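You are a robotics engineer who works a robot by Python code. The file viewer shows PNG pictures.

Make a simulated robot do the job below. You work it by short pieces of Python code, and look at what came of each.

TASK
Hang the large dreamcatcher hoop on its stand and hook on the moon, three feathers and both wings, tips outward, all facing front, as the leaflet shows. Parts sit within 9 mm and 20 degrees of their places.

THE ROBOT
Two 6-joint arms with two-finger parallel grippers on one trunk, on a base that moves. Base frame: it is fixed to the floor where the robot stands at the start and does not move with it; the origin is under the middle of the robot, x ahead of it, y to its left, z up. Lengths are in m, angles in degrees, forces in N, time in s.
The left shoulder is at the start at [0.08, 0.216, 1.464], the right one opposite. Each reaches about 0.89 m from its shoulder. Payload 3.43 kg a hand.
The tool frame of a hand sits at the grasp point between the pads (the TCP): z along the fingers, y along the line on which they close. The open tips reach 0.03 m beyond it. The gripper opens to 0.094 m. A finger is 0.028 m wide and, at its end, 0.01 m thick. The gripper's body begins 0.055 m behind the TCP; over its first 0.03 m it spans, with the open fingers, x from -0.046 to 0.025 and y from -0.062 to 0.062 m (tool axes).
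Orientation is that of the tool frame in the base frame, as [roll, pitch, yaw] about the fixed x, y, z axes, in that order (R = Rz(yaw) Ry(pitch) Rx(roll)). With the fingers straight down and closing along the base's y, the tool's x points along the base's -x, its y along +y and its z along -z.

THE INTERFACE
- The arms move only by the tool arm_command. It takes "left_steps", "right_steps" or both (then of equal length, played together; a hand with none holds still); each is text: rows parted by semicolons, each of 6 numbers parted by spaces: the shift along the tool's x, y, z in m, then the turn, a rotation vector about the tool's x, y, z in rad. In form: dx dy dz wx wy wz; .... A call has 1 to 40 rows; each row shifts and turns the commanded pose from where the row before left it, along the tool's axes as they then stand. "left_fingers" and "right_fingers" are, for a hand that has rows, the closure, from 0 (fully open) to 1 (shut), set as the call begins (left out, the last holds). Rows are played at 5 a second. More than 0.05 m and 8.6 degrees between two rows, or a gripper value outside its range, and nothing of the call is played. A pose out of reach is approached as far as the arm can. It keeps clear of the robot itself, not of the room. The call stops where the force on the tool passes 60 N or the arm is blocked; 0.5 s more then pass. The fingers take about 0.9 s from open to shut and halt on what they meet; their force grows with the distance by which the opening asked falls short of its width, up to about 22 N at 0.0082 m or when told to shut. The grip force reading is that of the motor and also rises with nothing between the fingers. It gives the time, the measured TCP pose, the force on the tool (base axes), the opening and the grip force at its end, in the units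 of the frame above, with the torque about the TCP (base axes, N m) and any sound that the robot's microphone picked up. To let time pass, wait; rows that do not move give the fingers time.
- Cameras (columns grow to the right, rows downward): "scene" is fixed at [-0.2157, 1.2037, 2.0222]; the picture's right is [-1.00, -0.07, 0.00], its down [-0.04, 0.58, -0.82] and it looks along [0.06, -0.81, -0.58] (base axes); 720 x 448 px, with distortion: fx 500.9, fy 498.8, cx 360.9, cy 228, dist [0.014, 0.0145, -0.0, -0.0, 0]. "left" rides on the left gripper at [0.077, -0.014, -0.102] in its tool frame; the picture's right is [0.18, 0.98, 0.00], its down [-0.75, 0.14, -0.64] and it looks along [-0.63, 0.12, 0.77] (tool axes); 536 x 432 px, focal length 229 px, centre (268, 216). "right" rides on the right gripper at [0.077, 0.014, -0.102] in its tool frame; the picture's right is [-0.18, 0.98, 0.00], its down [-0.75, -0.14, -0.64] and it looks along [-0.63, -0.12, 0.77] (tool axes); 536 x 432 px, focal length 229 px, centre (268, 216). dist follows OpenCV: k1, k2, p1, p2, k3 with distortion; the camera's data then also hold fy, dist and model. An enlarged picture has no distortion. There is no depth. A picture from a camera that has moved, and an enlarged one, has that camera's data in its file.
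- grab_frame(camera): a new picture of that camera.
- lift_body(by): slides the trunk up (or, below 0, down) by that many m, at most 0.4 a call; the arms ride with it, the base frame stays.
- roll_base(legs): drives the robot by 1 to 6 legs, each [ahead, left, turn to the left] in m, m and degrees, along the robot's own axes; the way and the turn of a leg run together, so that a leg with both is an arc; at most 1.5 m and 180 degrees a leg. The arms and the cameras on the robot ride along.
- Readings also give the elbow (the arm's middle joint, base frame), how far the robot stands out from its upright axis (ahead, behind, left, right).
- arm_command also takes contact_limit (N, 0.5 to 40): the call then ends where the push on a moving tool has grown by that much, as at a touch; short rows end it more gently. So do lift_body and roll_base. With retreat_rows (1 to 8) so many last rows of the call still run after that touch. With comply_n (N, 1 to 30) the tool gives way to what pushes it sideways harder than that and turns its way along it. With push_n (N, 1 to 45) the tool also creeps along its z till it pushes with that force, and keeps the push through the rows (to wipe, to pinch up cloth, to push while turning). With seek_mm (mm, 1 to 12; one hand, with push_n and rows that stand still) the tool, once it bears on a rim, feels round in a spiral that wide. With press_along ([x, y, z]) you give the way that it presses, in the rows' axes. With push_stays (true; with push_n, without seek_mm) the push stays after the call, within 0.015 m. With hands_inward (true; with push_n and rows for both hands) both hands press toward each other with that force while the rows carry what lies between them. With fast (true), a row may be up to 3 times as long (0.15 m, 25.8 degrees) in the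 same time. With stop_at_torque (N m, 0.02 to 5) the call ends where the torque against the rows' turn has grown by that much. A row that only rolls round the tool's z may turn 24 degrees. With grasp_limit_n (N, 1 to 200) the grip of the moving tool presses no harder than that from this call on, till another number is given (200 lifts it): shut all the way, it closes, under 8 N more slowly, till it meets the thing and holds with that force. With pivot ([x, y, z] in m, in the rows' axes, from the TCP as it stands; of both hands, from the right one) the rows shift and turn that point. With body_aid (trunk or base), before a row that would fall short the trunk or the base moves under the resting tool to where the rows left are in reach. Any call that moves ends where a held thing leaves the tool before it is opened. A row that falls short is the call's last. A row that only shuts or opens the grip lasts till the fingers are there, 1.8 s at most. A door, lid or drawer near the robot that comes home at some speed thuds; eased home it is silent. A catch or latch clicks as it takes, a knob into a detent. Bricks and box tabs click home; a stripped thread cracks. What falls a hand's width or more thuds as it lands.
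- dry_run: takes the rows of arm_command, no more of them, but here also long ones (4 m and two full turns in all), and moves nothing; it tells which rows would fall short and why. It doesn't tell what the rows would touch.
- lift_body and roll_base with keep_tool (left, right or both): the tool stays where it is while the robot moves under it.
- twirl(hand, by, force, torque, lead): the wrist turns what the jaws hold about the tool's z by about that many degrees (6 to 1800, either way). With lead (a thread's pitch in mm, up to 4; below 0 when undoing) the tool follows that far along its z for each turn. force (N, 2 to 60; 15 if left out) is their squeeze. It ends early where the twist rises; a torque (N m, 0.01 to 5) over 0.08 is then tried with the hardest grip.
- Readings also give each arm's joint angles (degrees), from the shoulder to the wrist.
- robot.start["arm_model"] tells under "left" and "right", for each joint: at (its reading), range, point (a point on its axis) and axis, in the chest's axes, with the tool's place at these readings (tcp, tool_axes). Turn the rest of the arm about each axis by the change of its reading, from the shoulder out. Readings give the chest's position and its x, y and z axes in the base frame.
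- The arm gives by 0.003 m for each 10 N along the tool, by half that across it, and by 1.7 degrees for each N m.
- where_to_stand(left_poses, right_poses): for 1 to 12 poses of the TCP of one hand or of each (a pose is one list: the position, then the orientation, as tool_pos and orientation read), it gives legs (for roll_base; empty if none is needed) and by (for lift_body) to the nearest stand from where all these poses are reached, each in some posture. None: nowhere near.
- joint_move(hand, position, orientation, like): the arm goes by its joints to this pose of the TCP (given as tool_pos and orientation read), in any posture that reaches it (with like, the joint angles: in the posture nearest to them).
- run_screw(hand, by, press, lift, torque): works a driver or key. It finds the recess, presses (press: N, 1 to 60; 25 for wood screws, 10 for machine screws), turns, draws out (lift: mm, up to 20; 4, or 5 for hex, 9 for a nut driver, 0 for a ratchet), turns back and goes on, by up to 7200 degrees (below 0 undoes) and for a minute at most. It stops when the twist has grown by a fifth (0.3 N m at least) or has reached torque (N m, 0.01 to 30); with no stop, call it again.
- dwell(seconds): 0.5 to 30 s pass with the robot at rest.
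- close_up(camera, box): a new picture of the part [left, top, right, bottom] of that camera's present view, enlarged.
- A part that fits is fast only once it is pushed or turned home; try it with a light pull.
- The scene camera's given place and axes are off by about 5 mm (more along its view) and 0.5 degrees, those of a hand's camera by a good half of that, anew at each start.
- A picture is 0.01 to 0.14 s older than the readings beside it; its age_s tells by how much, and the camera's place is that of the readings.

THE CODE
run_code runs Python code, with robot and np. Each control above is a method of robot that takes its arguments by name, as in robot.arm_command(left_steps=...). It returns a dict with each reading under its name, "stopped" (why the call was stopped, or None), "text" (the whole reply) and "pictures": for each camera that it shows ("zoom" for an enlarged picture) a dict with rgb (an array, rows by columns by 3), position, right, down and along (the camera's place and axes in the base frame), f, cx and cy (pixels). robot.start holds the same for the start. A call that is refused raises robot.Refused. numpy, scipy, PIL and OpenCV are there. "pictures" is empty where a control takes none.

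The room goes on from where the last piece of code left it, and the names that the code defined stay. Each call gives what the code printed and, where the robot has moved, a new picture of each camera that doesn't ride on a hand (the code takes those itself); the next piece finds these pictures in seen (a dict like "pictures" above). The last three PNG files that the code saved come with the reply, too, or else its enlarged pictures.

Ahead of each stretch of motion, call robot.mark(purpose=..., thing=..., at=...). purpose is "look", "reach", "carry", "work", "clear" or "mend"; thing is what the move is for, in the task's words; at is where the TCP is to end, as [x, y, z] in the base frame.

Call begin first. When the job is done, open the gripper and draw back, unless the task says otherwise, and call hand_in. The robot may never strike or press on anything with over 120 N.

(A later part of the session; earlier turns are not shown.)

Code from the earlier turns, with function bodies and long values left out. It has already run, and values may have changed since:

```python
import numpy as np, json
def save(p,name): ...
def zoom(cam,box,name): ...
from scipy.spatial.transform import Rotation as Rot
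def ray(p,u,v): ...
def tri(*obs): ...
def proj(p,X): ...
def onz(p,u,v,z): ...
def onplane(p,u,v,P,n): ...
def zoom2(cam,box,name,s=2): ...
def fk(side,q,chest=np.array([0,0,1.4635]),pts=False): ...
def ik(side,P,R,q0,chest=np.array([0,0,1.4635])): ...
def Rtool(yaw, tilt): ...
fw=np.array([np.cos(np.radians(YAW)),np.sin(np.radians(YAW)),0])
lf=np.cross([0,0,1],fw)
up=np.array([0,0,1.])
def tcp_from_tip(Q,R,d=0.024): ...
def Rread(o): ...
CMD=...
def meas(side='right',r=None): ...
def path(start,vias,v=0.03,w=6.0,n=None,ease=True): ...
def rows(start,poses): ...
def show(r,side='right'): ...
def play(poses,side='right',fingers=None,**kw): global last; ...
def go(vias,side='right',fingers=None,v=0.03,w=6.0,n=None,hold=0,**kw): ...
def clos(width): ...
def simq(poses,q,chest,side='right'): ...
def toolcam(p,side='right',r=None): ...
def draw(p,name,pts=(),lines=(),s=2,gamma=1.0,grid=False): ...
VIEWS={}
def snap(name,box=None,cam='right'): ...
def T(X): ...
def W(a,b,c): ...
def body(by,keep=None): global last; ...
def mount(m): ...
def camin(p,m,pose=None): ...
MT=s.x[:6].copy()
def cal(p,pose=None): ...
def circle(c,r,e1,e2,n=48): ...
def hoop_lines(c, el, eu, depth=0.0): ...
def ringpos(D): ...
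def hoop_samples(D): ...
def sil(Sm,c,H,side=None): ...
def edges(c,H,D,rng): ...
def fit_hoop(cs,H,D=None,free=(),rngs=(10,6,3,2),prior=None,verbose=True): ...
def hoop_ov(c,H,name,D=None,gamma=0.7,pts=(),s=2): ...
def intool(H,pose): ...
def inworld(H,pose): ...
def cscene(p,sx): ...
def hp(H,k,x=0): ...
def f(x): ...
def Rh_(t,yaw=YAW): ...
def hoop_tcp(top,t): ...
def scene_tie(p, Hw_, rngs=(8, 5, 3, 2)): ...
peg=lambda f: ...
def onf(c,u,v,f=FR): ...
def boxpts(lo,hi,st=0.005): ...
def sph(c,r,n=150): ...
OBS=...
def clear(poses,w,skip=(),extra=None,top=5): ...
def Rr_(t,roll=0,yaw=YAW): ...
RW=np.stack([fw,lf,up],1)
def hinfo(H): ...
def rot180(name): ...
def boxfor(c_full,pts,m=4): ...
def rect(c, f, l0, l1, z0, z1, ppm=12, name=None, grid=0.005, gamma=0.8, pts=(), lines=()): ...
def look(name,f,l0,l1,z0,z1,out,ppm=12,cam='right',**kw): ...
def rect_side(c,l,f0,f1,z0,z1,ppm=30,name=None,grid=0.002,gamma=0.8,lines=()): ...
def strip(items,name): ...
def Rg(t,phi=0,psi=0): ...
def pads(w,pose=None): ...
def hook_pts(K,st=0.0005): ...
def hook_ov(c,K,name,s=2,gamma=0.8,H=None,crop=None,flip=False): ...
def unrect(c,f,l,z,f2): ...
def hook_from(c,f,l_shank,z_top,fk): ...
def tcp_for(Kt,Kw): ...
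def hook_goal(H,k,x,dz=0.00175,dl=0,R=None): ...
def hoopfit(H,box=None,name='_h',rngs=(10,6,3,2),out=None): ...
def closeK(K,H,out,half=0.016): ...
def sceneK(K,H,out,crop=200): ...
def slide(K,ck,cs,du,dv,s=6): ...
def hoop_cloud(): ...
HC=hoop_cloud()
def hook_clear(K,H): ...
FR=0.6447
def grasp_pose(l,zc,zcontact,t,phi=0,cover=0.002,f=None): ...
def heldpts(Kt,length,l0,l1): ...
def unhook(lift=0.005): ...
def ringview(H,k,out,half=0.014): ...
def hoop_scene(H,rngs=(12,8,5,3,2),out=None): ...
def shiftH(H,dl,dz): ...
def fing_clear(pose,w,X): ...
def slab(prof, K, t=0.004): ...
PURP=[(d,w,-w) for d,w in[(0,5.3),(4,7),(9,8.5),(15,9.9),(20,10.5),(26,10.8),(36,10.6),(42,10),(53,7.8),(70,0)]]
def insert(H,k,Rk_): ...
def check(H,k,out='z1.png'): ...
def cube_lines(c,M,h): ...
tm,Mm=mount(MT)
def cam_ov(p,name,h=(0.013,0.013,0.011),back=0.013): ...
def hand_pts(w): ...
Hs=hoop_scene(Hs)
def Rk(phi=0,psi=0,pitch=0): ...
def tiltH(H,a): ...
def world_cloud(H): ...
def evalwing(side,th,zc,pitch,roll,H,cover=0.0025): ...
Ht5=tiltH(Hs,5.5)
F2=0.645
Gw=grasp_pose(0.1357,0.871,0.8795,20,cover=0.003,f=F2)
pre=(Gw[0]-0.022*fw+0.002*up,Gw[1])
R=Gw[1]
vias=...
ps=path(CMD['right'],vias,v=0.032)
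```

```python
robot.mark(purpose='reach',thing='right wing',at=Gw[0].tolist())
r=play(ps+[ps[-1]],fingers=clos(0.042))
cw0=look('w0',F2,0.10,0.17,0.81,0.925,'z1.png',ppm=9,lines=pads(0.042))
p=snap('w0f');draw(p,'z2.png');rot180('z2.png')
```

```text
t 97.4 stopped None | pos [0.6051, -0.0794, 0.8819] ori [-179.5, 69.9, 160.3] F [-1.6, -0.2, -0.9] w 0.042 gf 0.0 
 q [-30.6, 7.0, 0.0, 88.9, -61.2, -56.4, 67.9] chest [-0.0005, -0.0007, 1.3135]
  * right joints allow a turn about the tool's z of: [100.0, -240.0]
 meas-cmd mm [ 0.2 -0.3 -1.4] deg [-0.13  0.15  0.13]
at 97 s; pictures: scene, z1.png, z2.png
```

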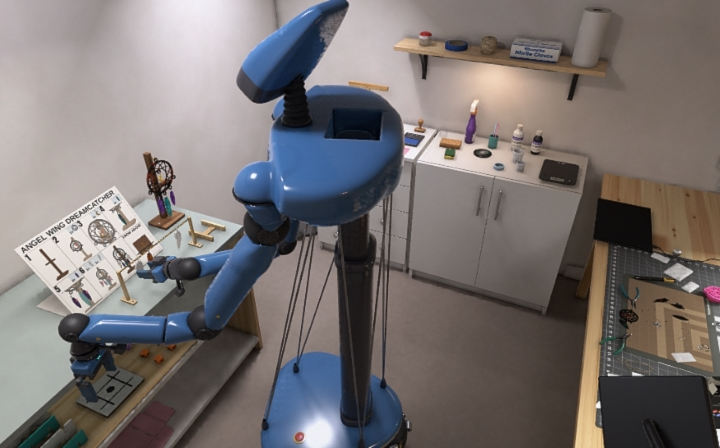

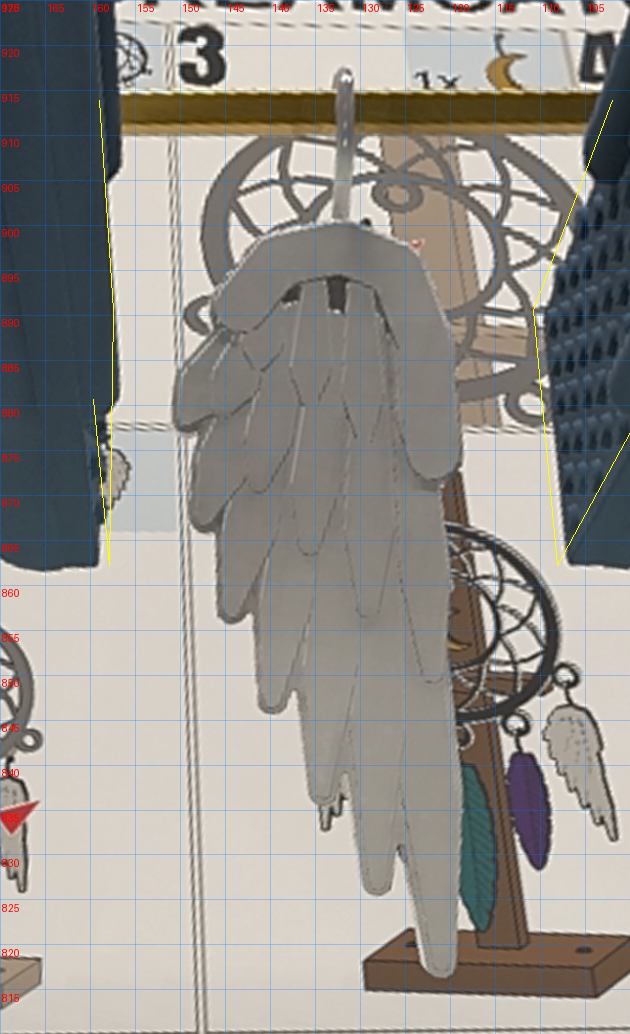

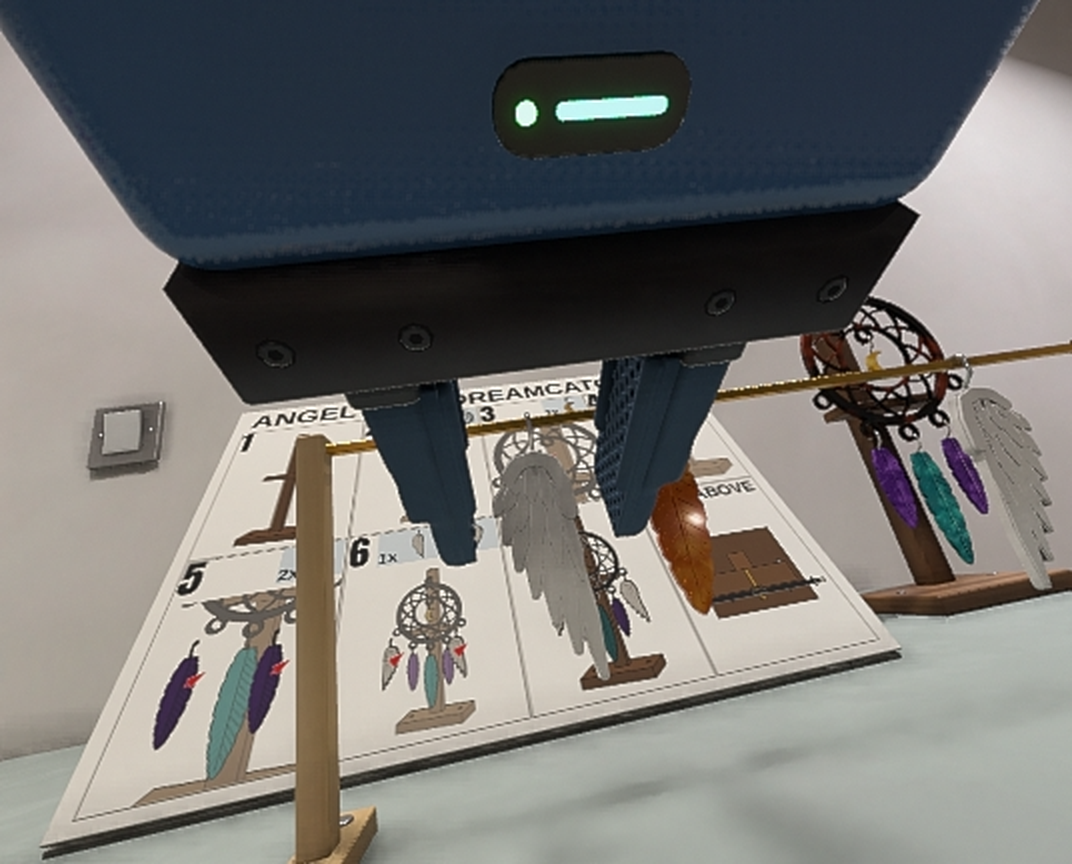

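```python
Gw=grasp_pose(0.1346,0.8715,0.8795,20,cover=0.0032,f=F2)
r=go([Gw],v=0.008,hold=1)
cw1=look('w1',F2,0.105,0.165,0.85,0.922,'/tmp/t/c.bmp',ppm=12,lines=pads(0.042))
r=play([Gw]*4,fingers=1.0,grasp_limit_n=12)
cw2=look('w2',F2,0.105,0.165,0.85,0.922,'/tmp/t/b.bmp',ppm=12,lines=pads(r['right_gripper_width']))
strip(['/tmp/t/c.bmp','/tmp/t/b.bmp'],'z1.png')
cw3=look('w3',F2,0.10,0.17,0.81,0.925,'z2.png',ppm=9)
```

```text
t 98.5 stopped None | pos [0.6261, -0.0869, 0.8813] ori [-179.6, 69.9, 160.2] F [0.0, 0.1, 0.4] w 0.042 gf 0.1 
 q [-28.1, 9.3, 0.0, 85.7, -60.6, -53.8, 67.4] chest [-0.0003, -0.0007, 1.3135]
  * right joints allow a turn about the tool's z of: [100.0, -240.0]
 meas-cmd mm [ 0.7  0.9 -0.4] deg [-0.09  0.14  0.12]
t 100.3 stopped None | pos [0.626, -0.0872, 0.8813] ori [-179.6, 70.0, 160.2] F [-0.2, 0.0, 1.4] w 0.0314 gf 10.3 
 q [-28.1, 9.3, 0.0, 85.7, -60.7, -53.8, 67.4] chest [-0.0004, -0.0006, 1.3135]
  * right joints allow a turn about the tool's z of: [100.0, -240.0]
 meas-cmd mm [ 0.6  0.6 -0.4] deg [-0.13  0.05  0.12]
at 100 s; pictures: scene, z1.png, z2.png
```

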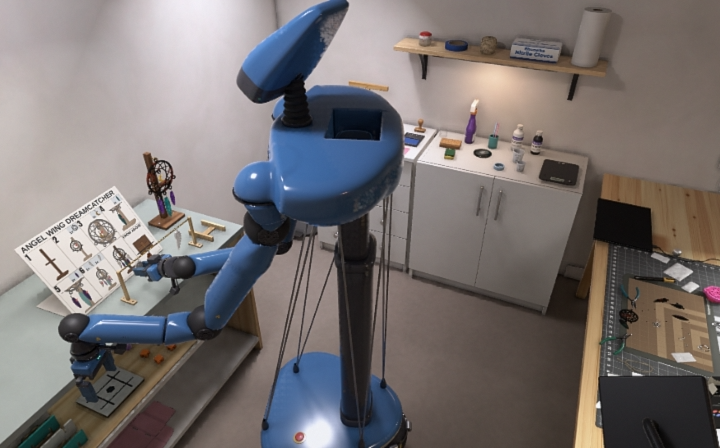

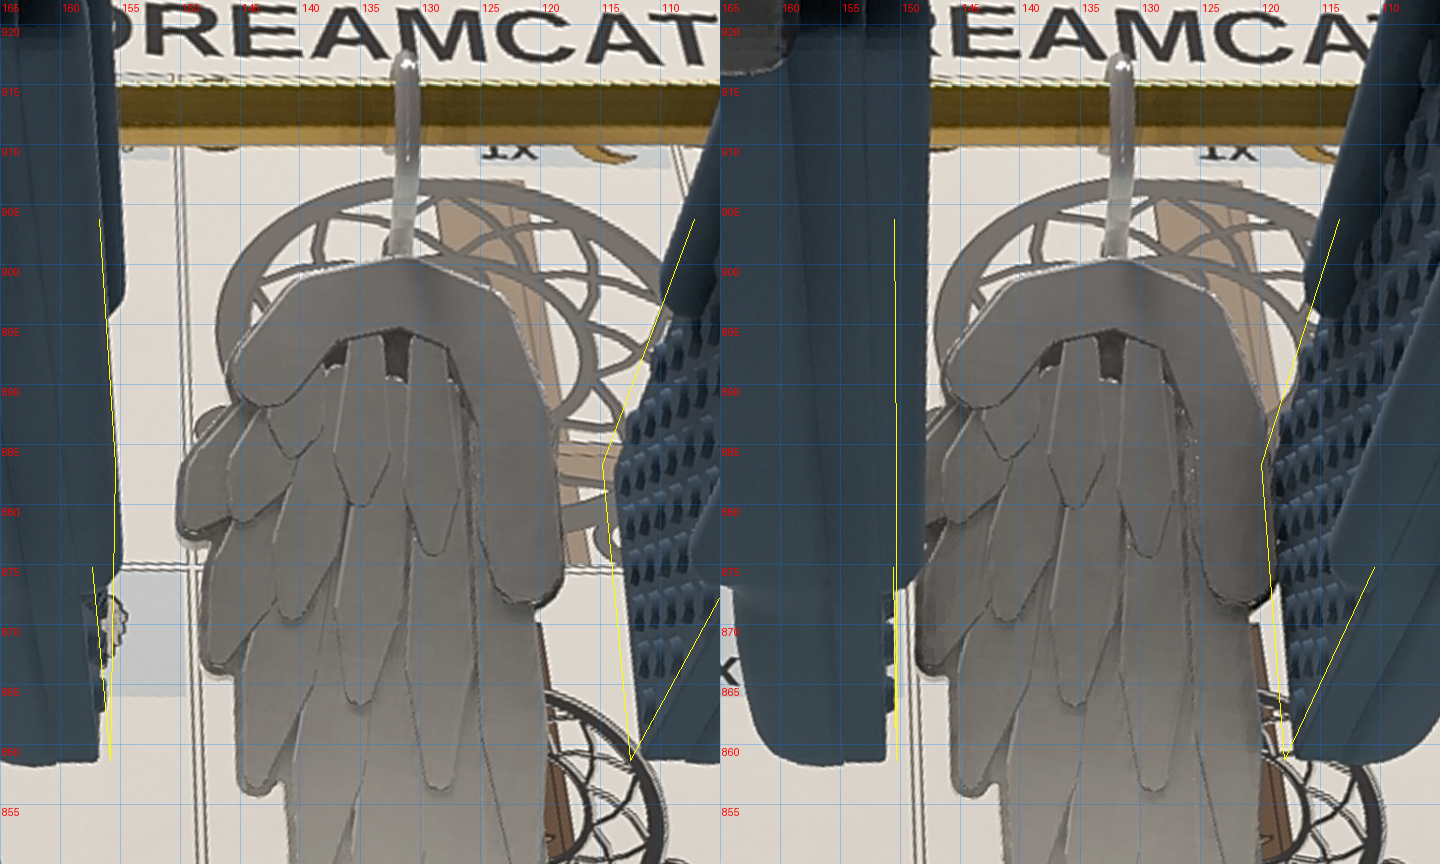

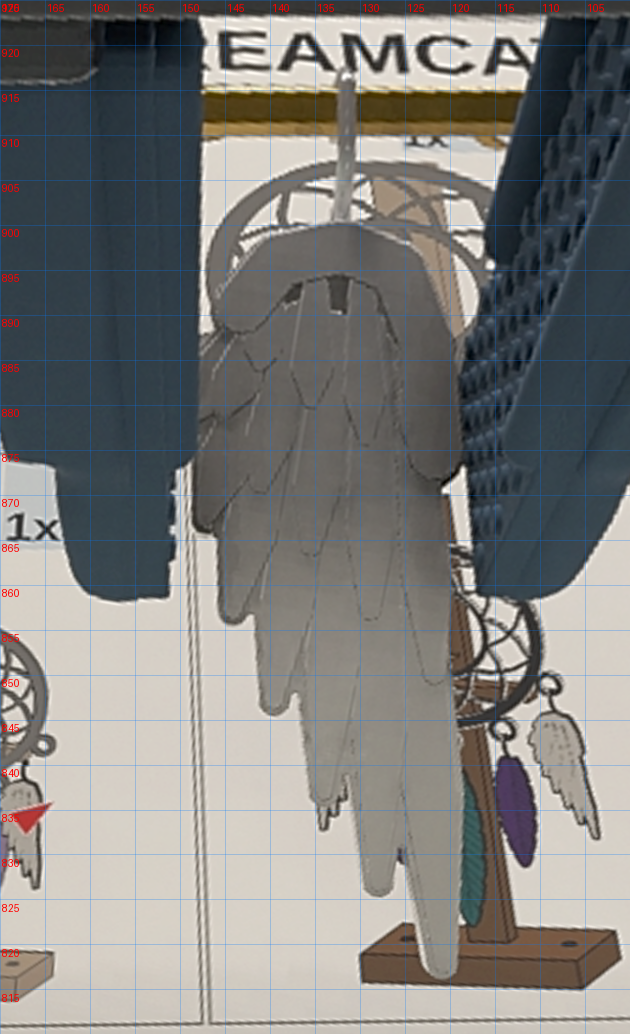

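```python
K=hook_from(cw2,F2,0.13155,0.9179,F2);print(T(K[0]),'rail top',T(unrect(cw2,F2,0.1315,0.9152,F2-0.002)));Kt=intool(K,CMD['right'])
OBS.pop('w2');uh=unhook(0.005);R=uh[-1][1]
Hs=hoop_scene(Hs);X=world_cloud(Hs)
for roll,pitch in[(10,6),(11,6),(12,6),(11,8)]:
    Rw=Rk(-roll,0,pitch)
    print(roll,pitch,[(fing_clear(tcp_for(Kt,hook_goal(Hs,'R2',x,dz,R=Rw)),0.0314,X)[0],hook_clear(hook_goal(Hs,'R2',x,dz,R=Rw),Hs)) for x,dz in[(-.004,.0017),(-.001,.0017),(-.0005,-.001),(-.0003,-.0036)]])
H45=tiltH(Hs,4.5);X45=world_cloud(H45)
for roll,pitch in[(5,2),(6,3),(7,3),(8,3)]:print(roll,pitch,[fing_clear(tcp_for(Kt,hook_goal(H45,'R2',0,-.004,R=Rk(-roll,0,pitch))),w,X45)[0] for w in(.0314,.037,.039)])
Rw=Rk(-11,0,6)
end=tcp_for(Kt,hook_goal(Hs,'R2',-0.020,0.0017,R=Rw));print(T(end[0]))
vias=[(W(0.580,0.122,0.895),R),(W(0.566,0.0,0.92),R),(W(0.570,-0.15,0.94),R),(W(0.63,-0.255,0.948),Rg(22,-4)),(W(0.73,-0.298,0.945),end[1]),end]
ps=uh+path(uh[-1],vias,v=0.032);clear(ps[4:],0.0314,extra=heldpts(Kt,0.085,-.014,.019),top=8);print(len(ps))
print(robot.dry_run(right_steps=rows(CMD['right'],ps))['text'])
```

```text
[0.645  0.1321 0.9153] rail top [0.643  0.1317 0.9143]
n 368 inl 331 med 0.24
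slid 0.4
hoop [ 0.8411 -0.228   1.0049] rot(fw,lf,up) [-0.05 -0.08  0.23] top [ 0.841  -0.228   1.0826]
10 6 [(2.3, np.float64(1.8)), (1.9, np.float64(2.1)), (2.1, np.float64(0.9)), (2.8, np.float64(0.2))]
11 6 [(2.9, np.float64(1.8)), (2.5, np.float64(2.1)), (2.7, np.float64(0.9)), (3.4, np.float64(0.2))]
12 6 [(3.5, np.float64(1.8)), (3.1, np.float64(2.1)), (3.4, np.float64(1.0)), (4.1, np.float64(0.2))]
11 8 [(3.1, np.float64(1.7)), (2.6, np.float64(1.9)), (2.9, np.float64(0.8)), (3.7, np.float64(0.1))]
5 2 [2.4, 0.2, -0.3]
6 3 [3.2, 1.0, 0.3]
7 3 [3.9, 1.7, 1.0]
8 3 [4.5, 2.4, 1.7]
[ 0.7902 -0.3001  0.9397]
clear: [(('held', 'rail'), np.float64(11.0), 0), (('fing', 'orange'), np.float64(13.4), 0), (('fing', 'hoop'), np.float64(14.7), 25), (('held', 'hoop'), np.float64(15.2), 25), (('fing', 'tealH'), np.float64(15.3), 25), (('held', 'tealH'), np.float64(19.9), 25), (('fing', 'rail'), np.float64(19.9), 0), (('held', 'bar'), np.float64(22.2), 25)]
30
every row is in reach
at 100 s; pictures: scene, 250_zoom.png
```

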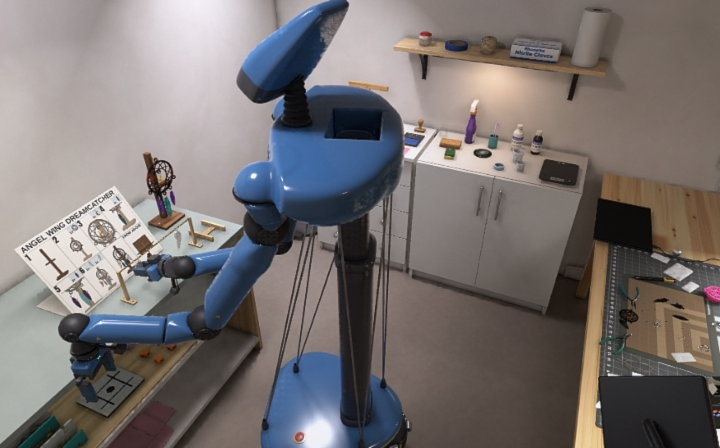

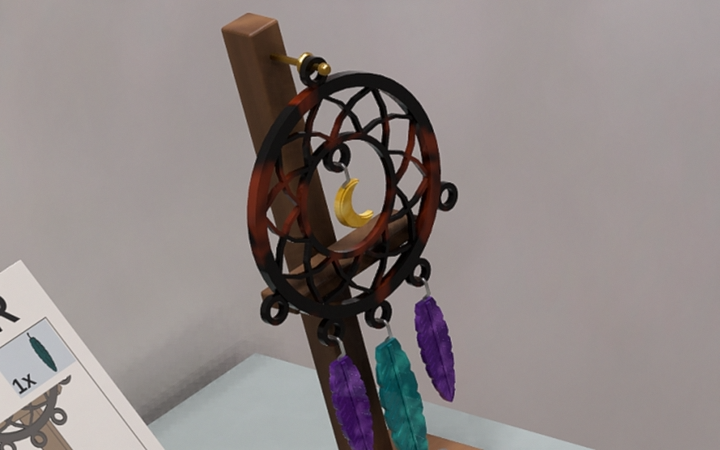

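```python
robot.mark(purpose='carry',thing='right wing',at=tcp_for(Kt,hook_goal(H45,'R2',0,-0.004,R=Rk(-7,0,3)))[0].tolist())
r=play(ps+[ps[-1]])
Hs=hoop_scene(Hs);cr=ringview(Hs,'R2','z1.png')
K=inworld(Kt,CMD['right']);ck=closeK(K,Hs,'z2.png')
```

```text
t 106.6 stopped None | pos [0.6381, -0.5552, 0.9399] ori [-156.3, 61.8, -179.1] F [0.1, -1.1, -0.6] w 0.0314 gf 10.6 
 q [33.6, 18.9, 0.0, 85.9, 11.0, -41.2, -23.9] chest [-0.0002, -0.0008, 1.3135]
  * right joints allow a turn about the tool's z of: [190.0, -140.0]
 meas-cmd mm [1.1 0.4 0.2] deg [0.1  0.12 0.02]
n 371 inl 335 med 0.24
slid 0.2
hoop [ 0.8411 -0.228   1.0049] rot(fw,lf,up) [-0.04 -0.07  0.24] top [ 0.841  -0.228   1.0826]
at 107 s; pictures: scene, z1.png, z2.png
```

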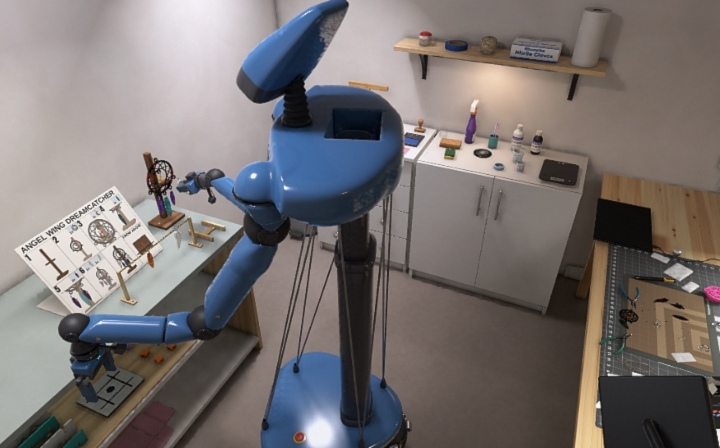

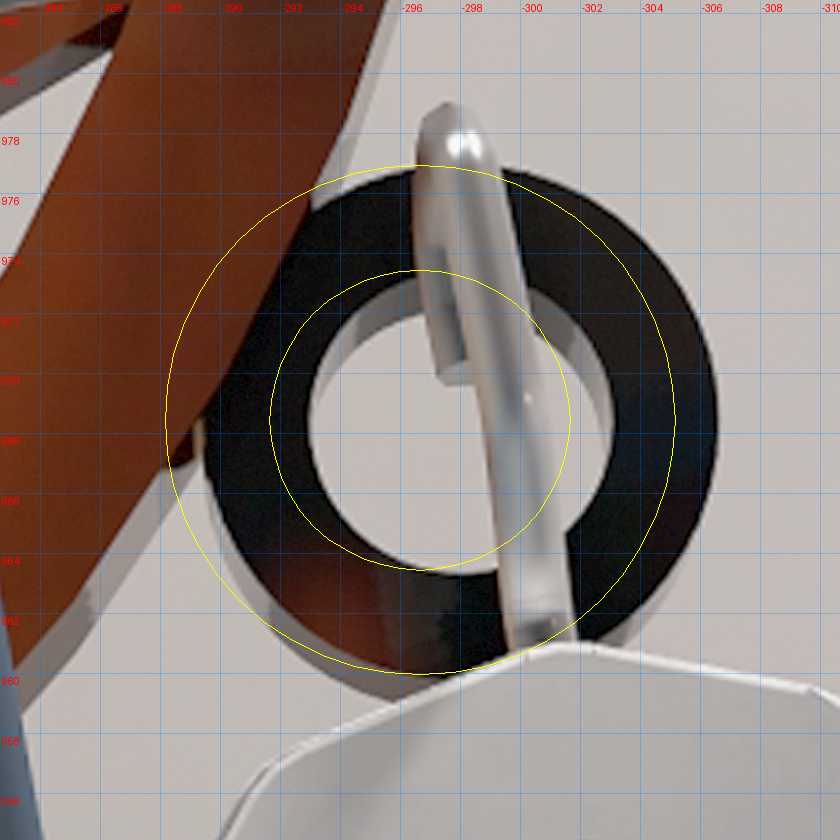

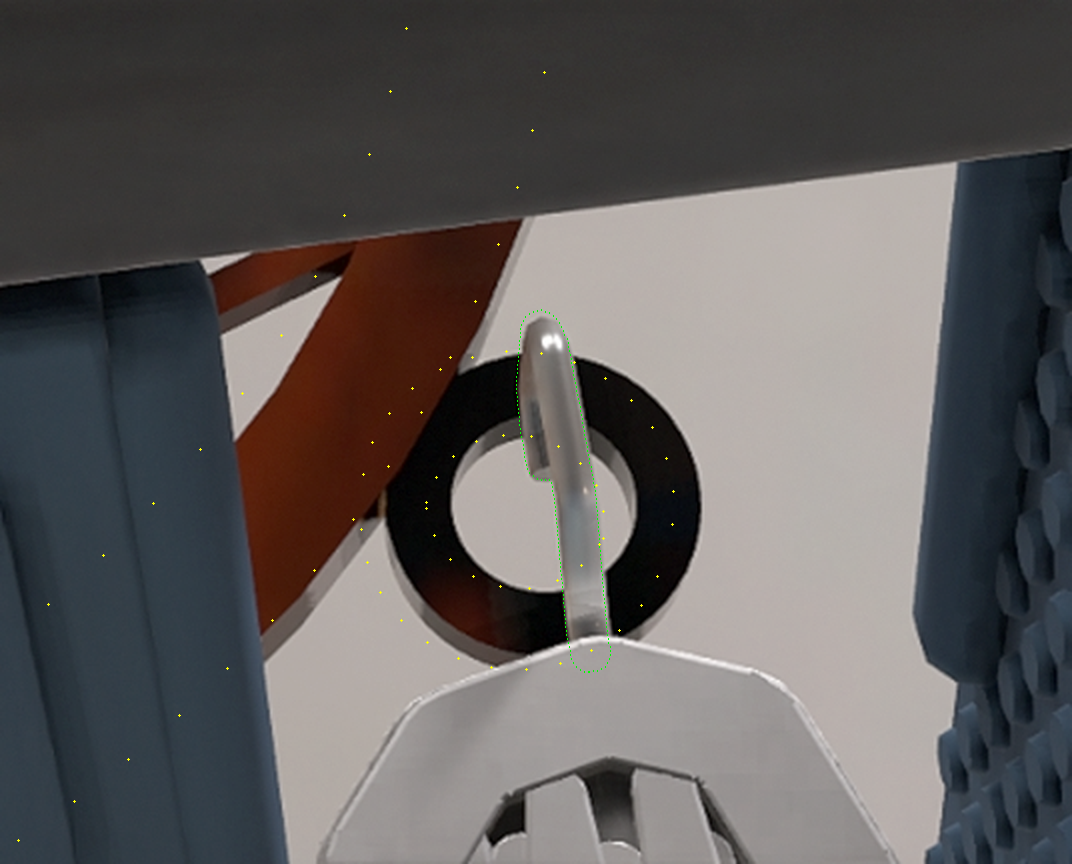

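```python
H1=shiftH(Hs,-1.35,-0.1)
K=(K[0]-0.0002*up,K[1])
print('hook rel ring mm',T(K[0]-hp(H1,'R2'))*1000)
cs=sceneK(K,H1,'z1.png')
```

```text
hook rel ring mm [-20.0003   1.3387   1.6058]
tie [-1.   -0.31  0.33] 356 329
at 107 s; pictures: z1.png
```

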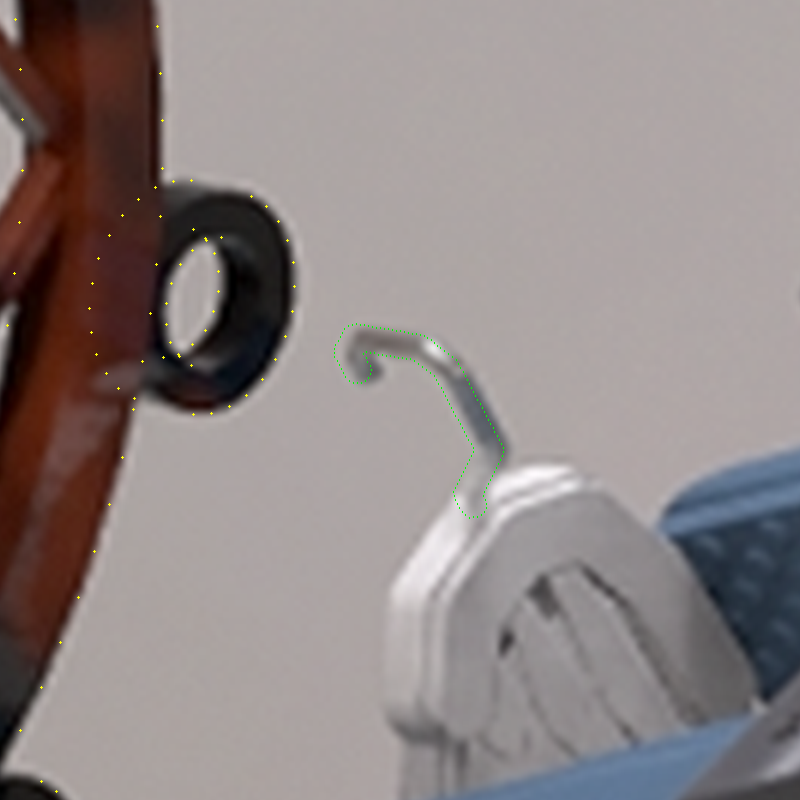

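```python
K=slide(K,ck,cs,8,3);Kt=intool(K,CMD['right'])
def insert(H,k,Rk_,dz=0.0013):
    vias=[tcp_for(Kt,hook_goal(H,k,x,dz,R=Rk_)) for x in(-0.012,-0.0007)]
    return go(vias,v=0.005,w=2,hold=1,contact_limit=3)
print(fing_clear(tcp_for(Kt,hook_goal(H1,'R2',-.0007,.0014,R=Rw)),0.0314,world_cloud(H1)))
r=insert(H1,'R2',Rw,0.0014);Hs=hoop_scene(Hs);check(H1,'R2')
c_=look('_f',0.841,-0.34,-0.24,0.87,0.98,'z2.png',ppm=8,grid=0.01)
```

```text
slide mm -0.67 g [-10.5312  -6.7127] res px [ 0.9515 -1.4928]
[2.5, 20.4]
t 108.2 stopped None | pos [0.6561, -0.5642, 0.9396] ori [-156.4, 61.8, -179.1] F [-0.2, 0.0, -0.4] w 0.0314 gf 10.3 
 q [33.3, 22.3, 0.0, 80.9, 11.0, -39.5, -23.9] chest [-0.0002, -0.0008, 1.3135]
  * right joints allow a turn about the tool's z of: [190.0, -150.0]
 meas-cmd mm [ 0.9 -0.4 -0.2] deg [0.15 0.12 0.11]
n 371 inl 335 med 0.24
slid 0.3
hoop [ 0.8411 -0.228   1.0049] rot(fw,lf,up) [-0.04 -0.07  0.25] top [ 0.8411 -0.228   1.0826]
tie [-0.97 -0.4   0.47] 353 326
at 108 s; pictures: scene, z1.png, z2.png
```

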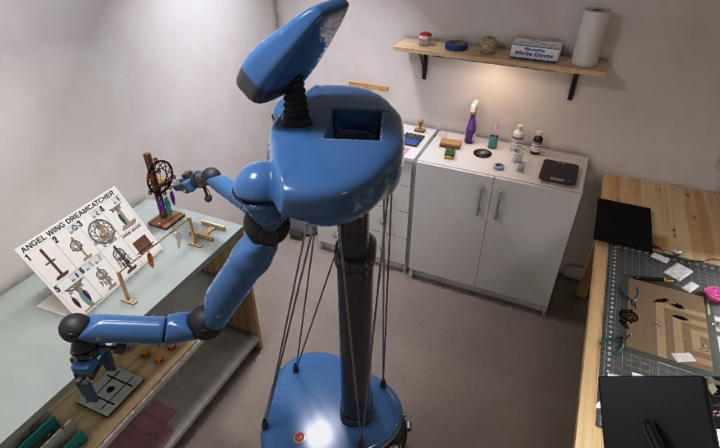

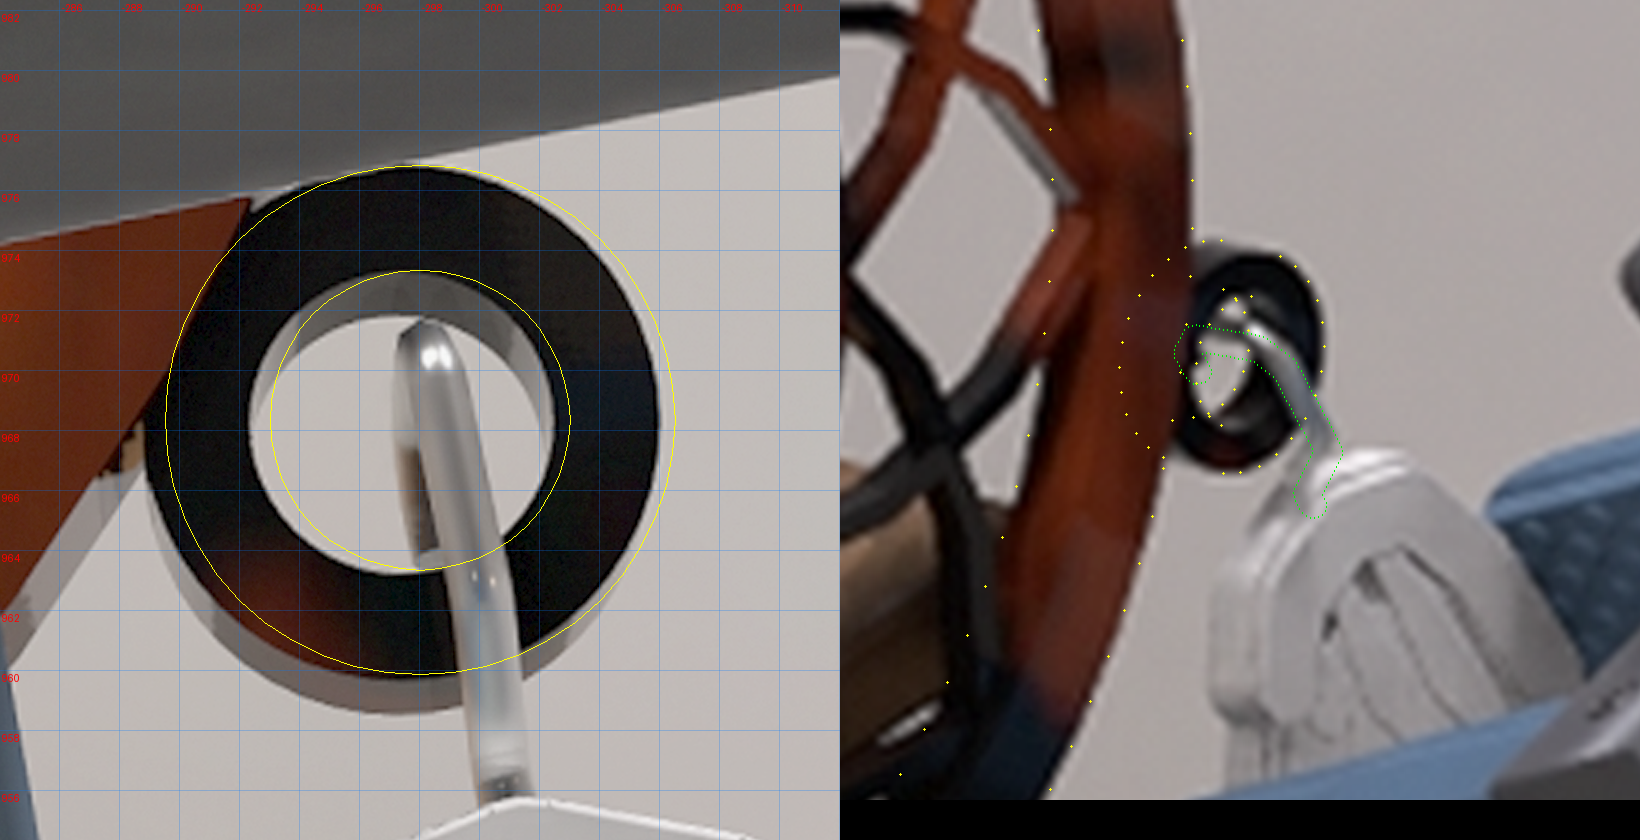

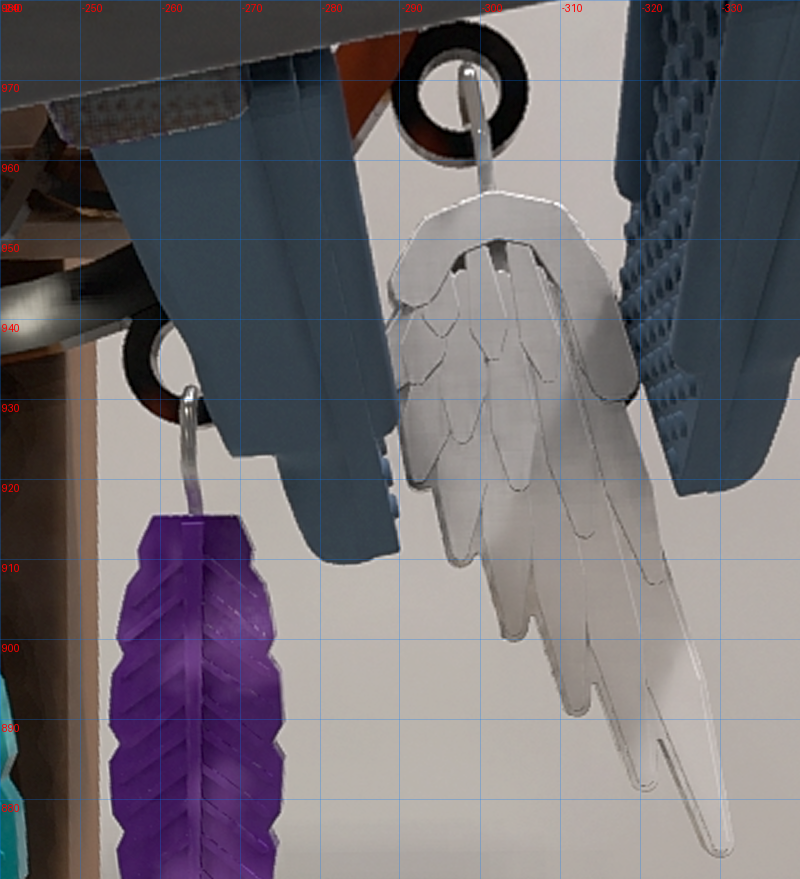

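```python
H1=shiftH(H1,0.6,-0.1)
ps=[tcp_for(Kt,hook_goal(H1,'R2',-0.0006,dz,R=Rw)) for dz in(-0.001,-0.0036)]
for s_ in (0.2,0.45,0.7,0.9,1.0):
    ps.append(tcp_for(Kt,hook_goal(tiltH(H1,4.5*s_),'R2',-0.0005,-0.0039,R=Rk(-11+4*s_,0,6-3*s_))))
r=play(ps+[ps[-1]])
Hs=hoop_scene(tiltH(Hs,4.5));H2=tiltH(H1,4.5);check(H2,'R2')
c_=look('_f',0.841,-0.33,-0.23,0.865,0.975,'z2.png',ppm=8,grid=0.01)
```

```text
t 109.9 stopped None | pos [0.6616, -0.5521, 0.928] ori [-163.1, 65.8, 175.0] F [1.0, -0.5, 1.1] w 0.0314 gf 10.4 
 q [32.6, 21.2, 0.0, 78.8, 15.1, -34.3, -23.7] chest [-0.0003, -0.0007, 1.3135]
  * right joints allow a turn about the tool's z of: [190.0, -140.0]
 meas-cmd mm [0.6 1.1 0.4] deg [ 0.24  0.2  -0.22]
n 376 inl 338 med 0.24
slid 0.7
hoop [ 0.8412 -0.222   1.005 ] rot(fw,lf,up) [ 4.28 -0.06  0.23] top [ 0.8412 -0.2277  1.0825]
tie [-0.38 -0.15  0.17] 360 311
at 110 s; pictures: scene, z1.png, z2.png
```

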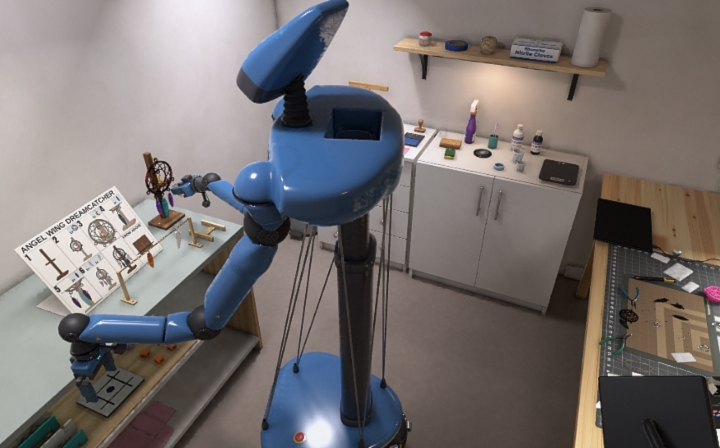

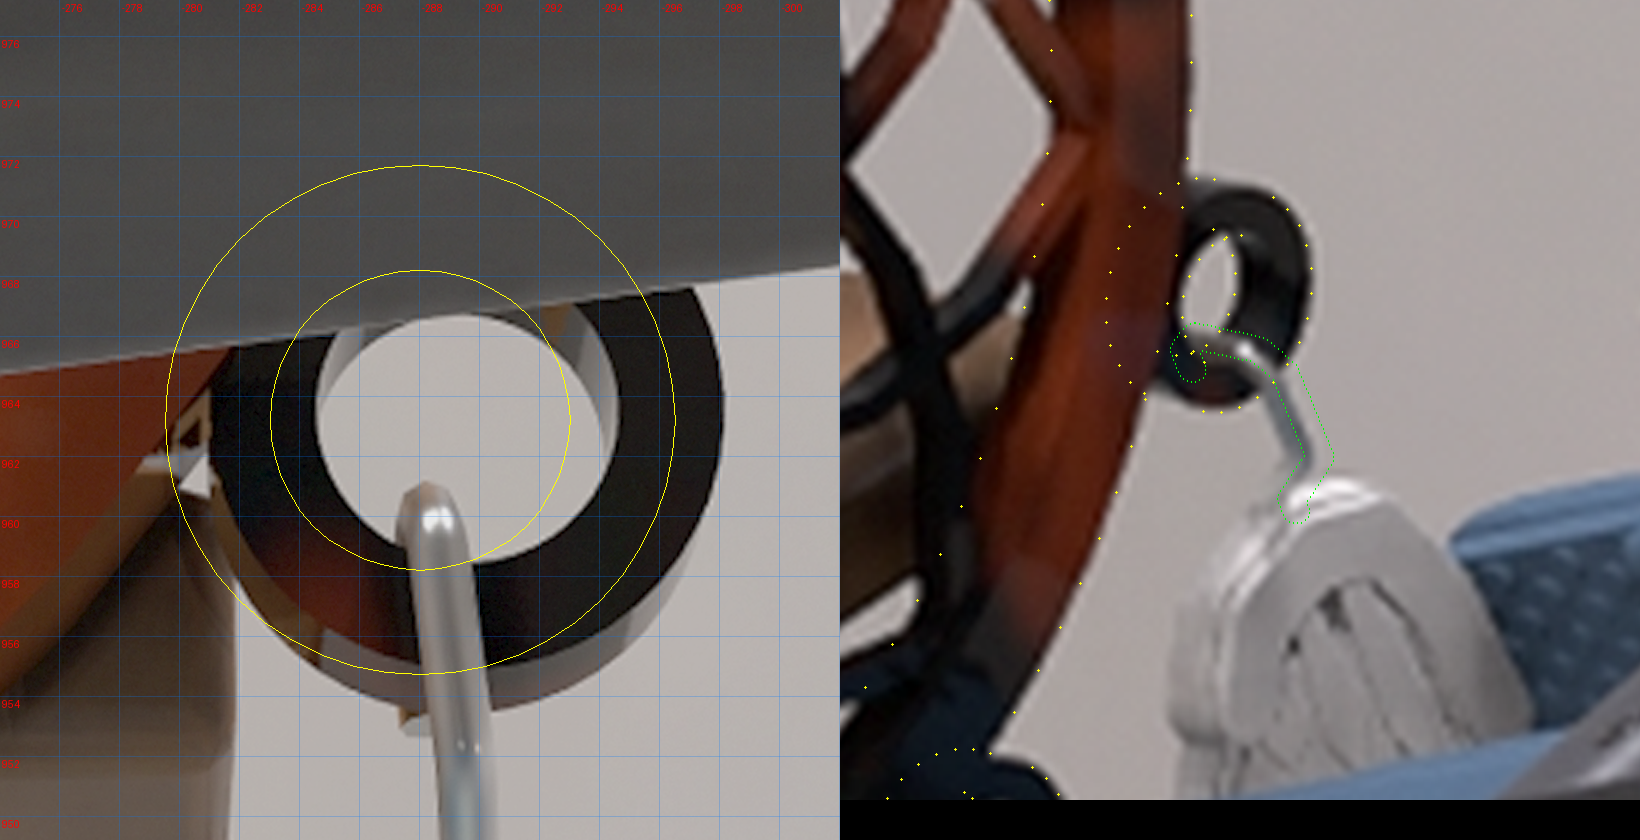

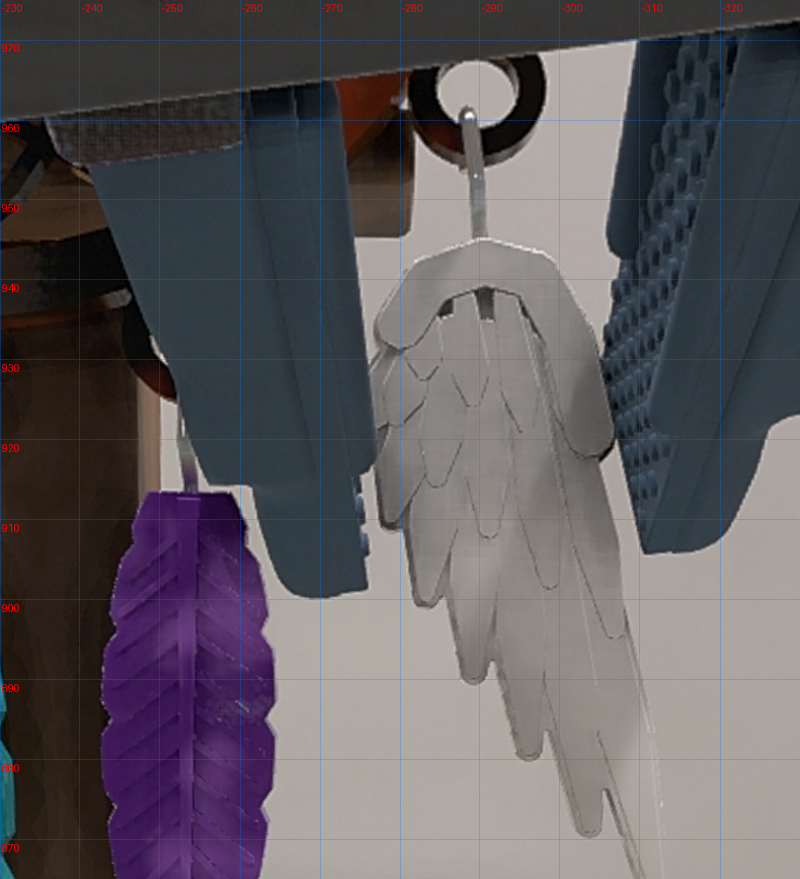

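```python
P,R=CMD['right'];Pc=P-0.028*fw+0.005*up
robot.mark(purpose='clear',thing='right wing',at=Pc.tolist())
r=play([CMD['right']]*4,fingers=clos(0.0365))
Hs=hoop_scene(Hs)
c_=look('_f',0.841,-0.33,-0.23,0.855,0.975,'z1.png',ppm=8,grid=0.01)
p=snap('_o',[145,168,190,210],'scene');draw(p,'z2.png')
```

```text
t 111.4 stopped None | pos [0.6619, -0.5526, 0.9279] ori [-163.0, 65.7, 175.1] F [-0.2, 0.7, 0.0] w 0.0366 gf 0.1 
 q [32.6, 21.3, 0.0, 78.8, 15.1, -34.4, -23.7] chest [-0.0002, -0.0008, 1.3135]
  * right joints allow a turn about the tool's z of: [190.0, -140.0]
 meas-cmd mm [0.9 0.6 0.3] deg [ 0.21  0.3  -0.21]
n 365 inl 330 med 0.24
slid 0.2
hoop [ 0.8412 -0.2233  1.0049] rot(fw,lf,up) [ 3.4  -0.11  0.26] top [ 0.8411 -0.2279  1.0825]
at 111 s; pictures: scene, z1.png, z2.png
```

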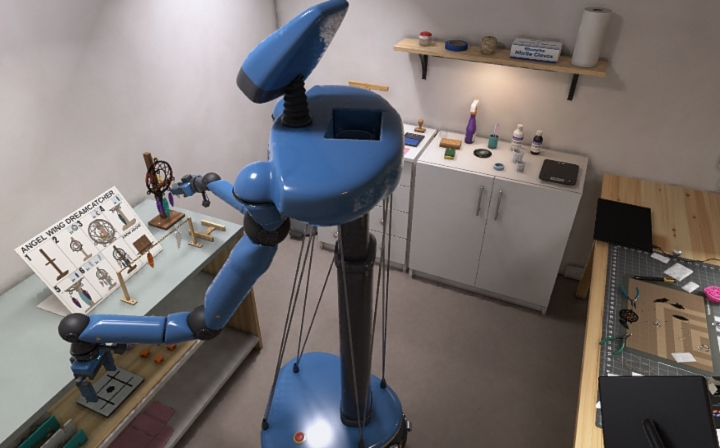

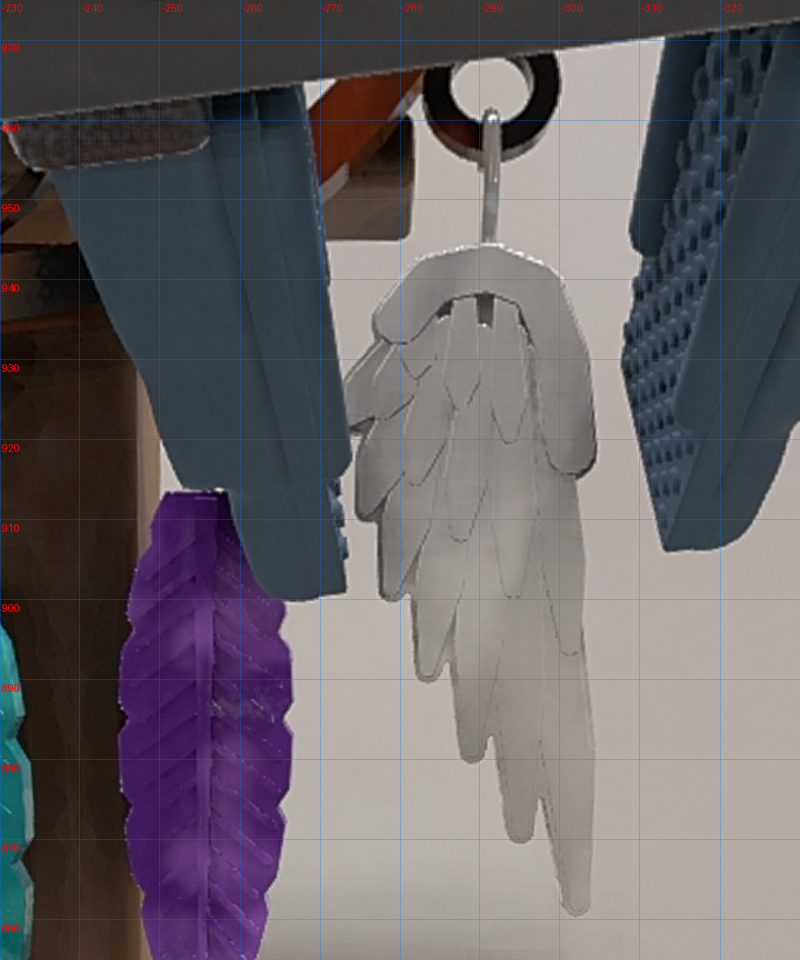

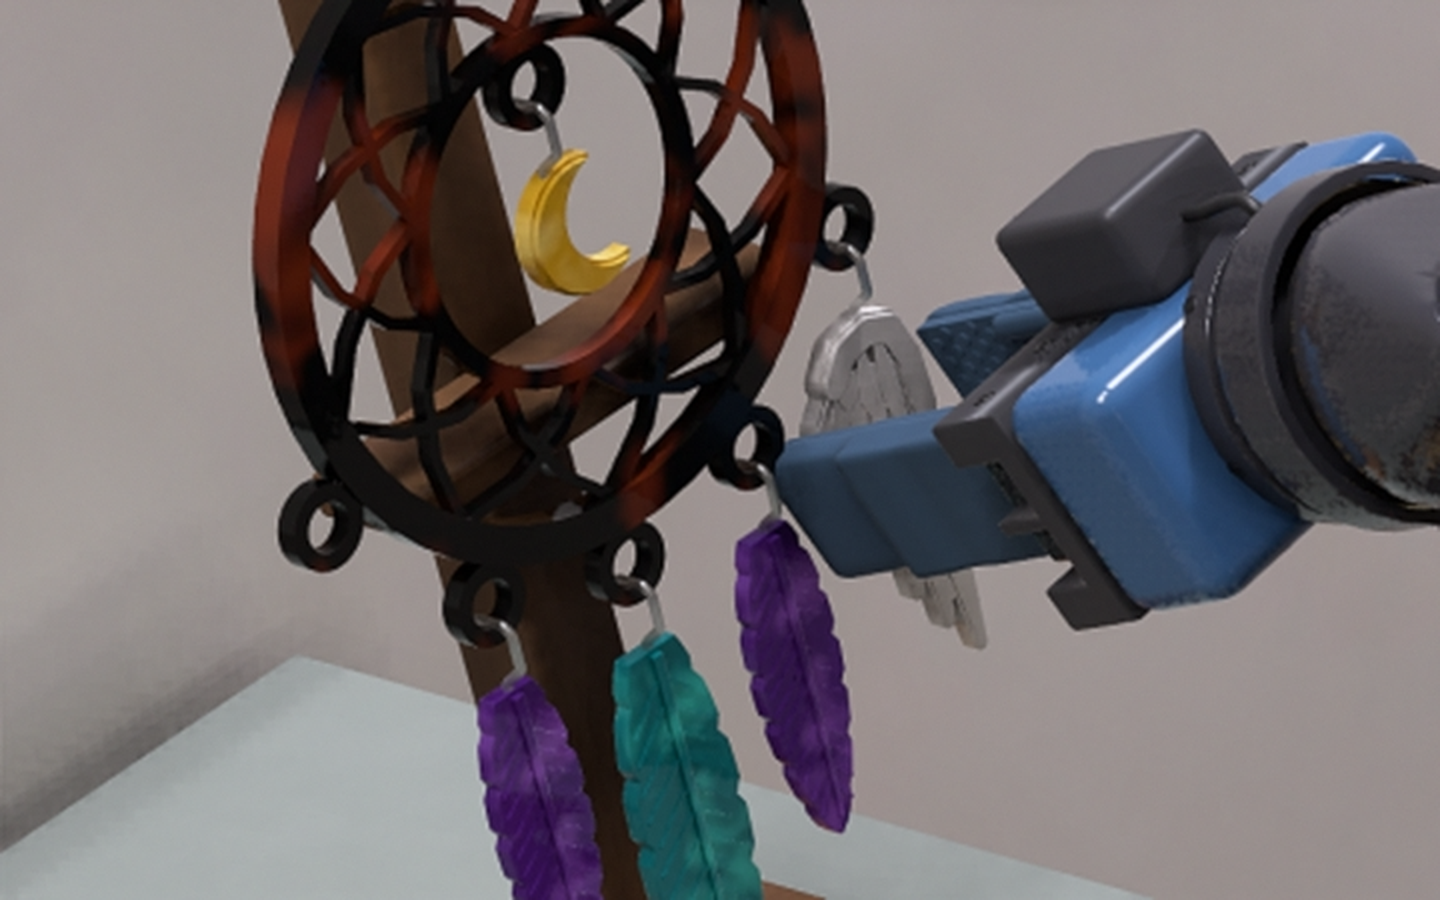

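```python
r=go([(P-0.012*fw+0.001*up-0.0005*lf,R),(Pc,R)],v=0.009)
Hs=hoop_scene(Hs)
for a in [(25,.870,14,11),(25,.870,15,12),(28,.869,12,12),(30,.869,10,13),(22,.871,18,9),(30,.869,12,13)]:evalwing('L2',*a,Hs);evalwing('L2',a[0],a[1],a[2],a[3]-3,tiltH(Hs,-3.3))
p=snap('_o',[132,150,200,225],'scene');draw(p,'z2.png')
```

```text
t 112.7 stopped None | pos [0.6345, -0.5424, 0.9321] ori [-163.0, 65.7, 175.0] F [0.1, -0.5, 0.0] w 0.0366 gf 0.1 
 q [33.4, 16.9, 0.0, 86.1, 15.2, -37.4, -23.6] chest [-0.0004, -0.0006, 1.3135]
  * right joints allow a turn about the tool's z of: [190.0, -140.0]
 meas-cmd mm [-0.3  1.1 -0.5] deg [ 0.21  0.3  -0.31]
n 370 inl 339 med 0.24
slid 1.3
hoop [ 0.8413 -0.2222  1.005 ] rot(fw,lf,up) [ 4.15 -0.18  0.23] top [ 0.8411 -0.2279  1.0825]
L2 th 25 zc 0.87 pitch 14 roll 11 fing [2.2, 2.7, 1.7] hook (np.float64(1.6), 0.002) vis 4.6 cam 19 rail 19
L2 th 25 zc 0.87 pitch 14 roll 8 fing [2.3, 3.0, 1.7] hook (np.float64(1.6), 0.002) vis 4.6 cam 15 rail 19
L2 th 25 zc 0.87 pitch 15 roll 12 fing [3.0, 3.6, 2.3] hook (np.float64(1.5), 0.002) vis 4.6 cam 22 rail 19
L2 th 25 zc 0.87 pitch 15 roll 9 fing [3.0, 3.9, 2.5] hook (np.float64(1.5), 0.002) vis 4.6 cam 18 rail 19
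L2 th 28 zc 0.869 pitch 12 roll 12 fing [2.1, 3.4, 1.7] hook (np.float64(1.7), 0.002) vis 3.2 cam 21 rail 19
L2 th 28 zc 0.869 pitch 12 roll 9 fing [2.2, 3.7, 2.1] hook (np.float64(1.7), 0.002) vis 3.2 cam 17 rail 19
L2 th 30 zc 0.869 pitch 10 roll 13 fing [2.2, 3.5, 1.7] hook (np.float64(1.8), 0.002) vis 3.0 cam 21 rail 19
L2 th 30 zc 0.869 pitch 10 roll 10 fing [2.4, 3.8, 2.0] hook (np.float64(1.8), 0.002) vis 3.0 cam 17 rail 19
L2 th 22 zc 0.871 pitch 18 roll 9 fing [4.0, 3.5, 3.5] hook (np.float64(1.3), 0.002) vis 6.2 cam 23 rail 18
L2 th 22 zc 0.871 pitch 18 roll 6 fing [4.0, 3.5, 3.5] hook (np.float64(1.3), 0.002) vis 6.2 cam 19 rail 18
L2 th 30 zc 0.869 pitch 12 roll 13 fing [2.6, 3.9, 2.3] hook (np.float64(1.7), 0.002) vis 3.0 cam 28 rail 19
L2 th 30 zc 0.869 pitch 12 roll 10 fing [2.7, 4.3, 2.6] hook (np.float64(1.7), 0.002) vis 3.0 cam 24 rail 19
at 113 s; pictures: scene, z2.png
```

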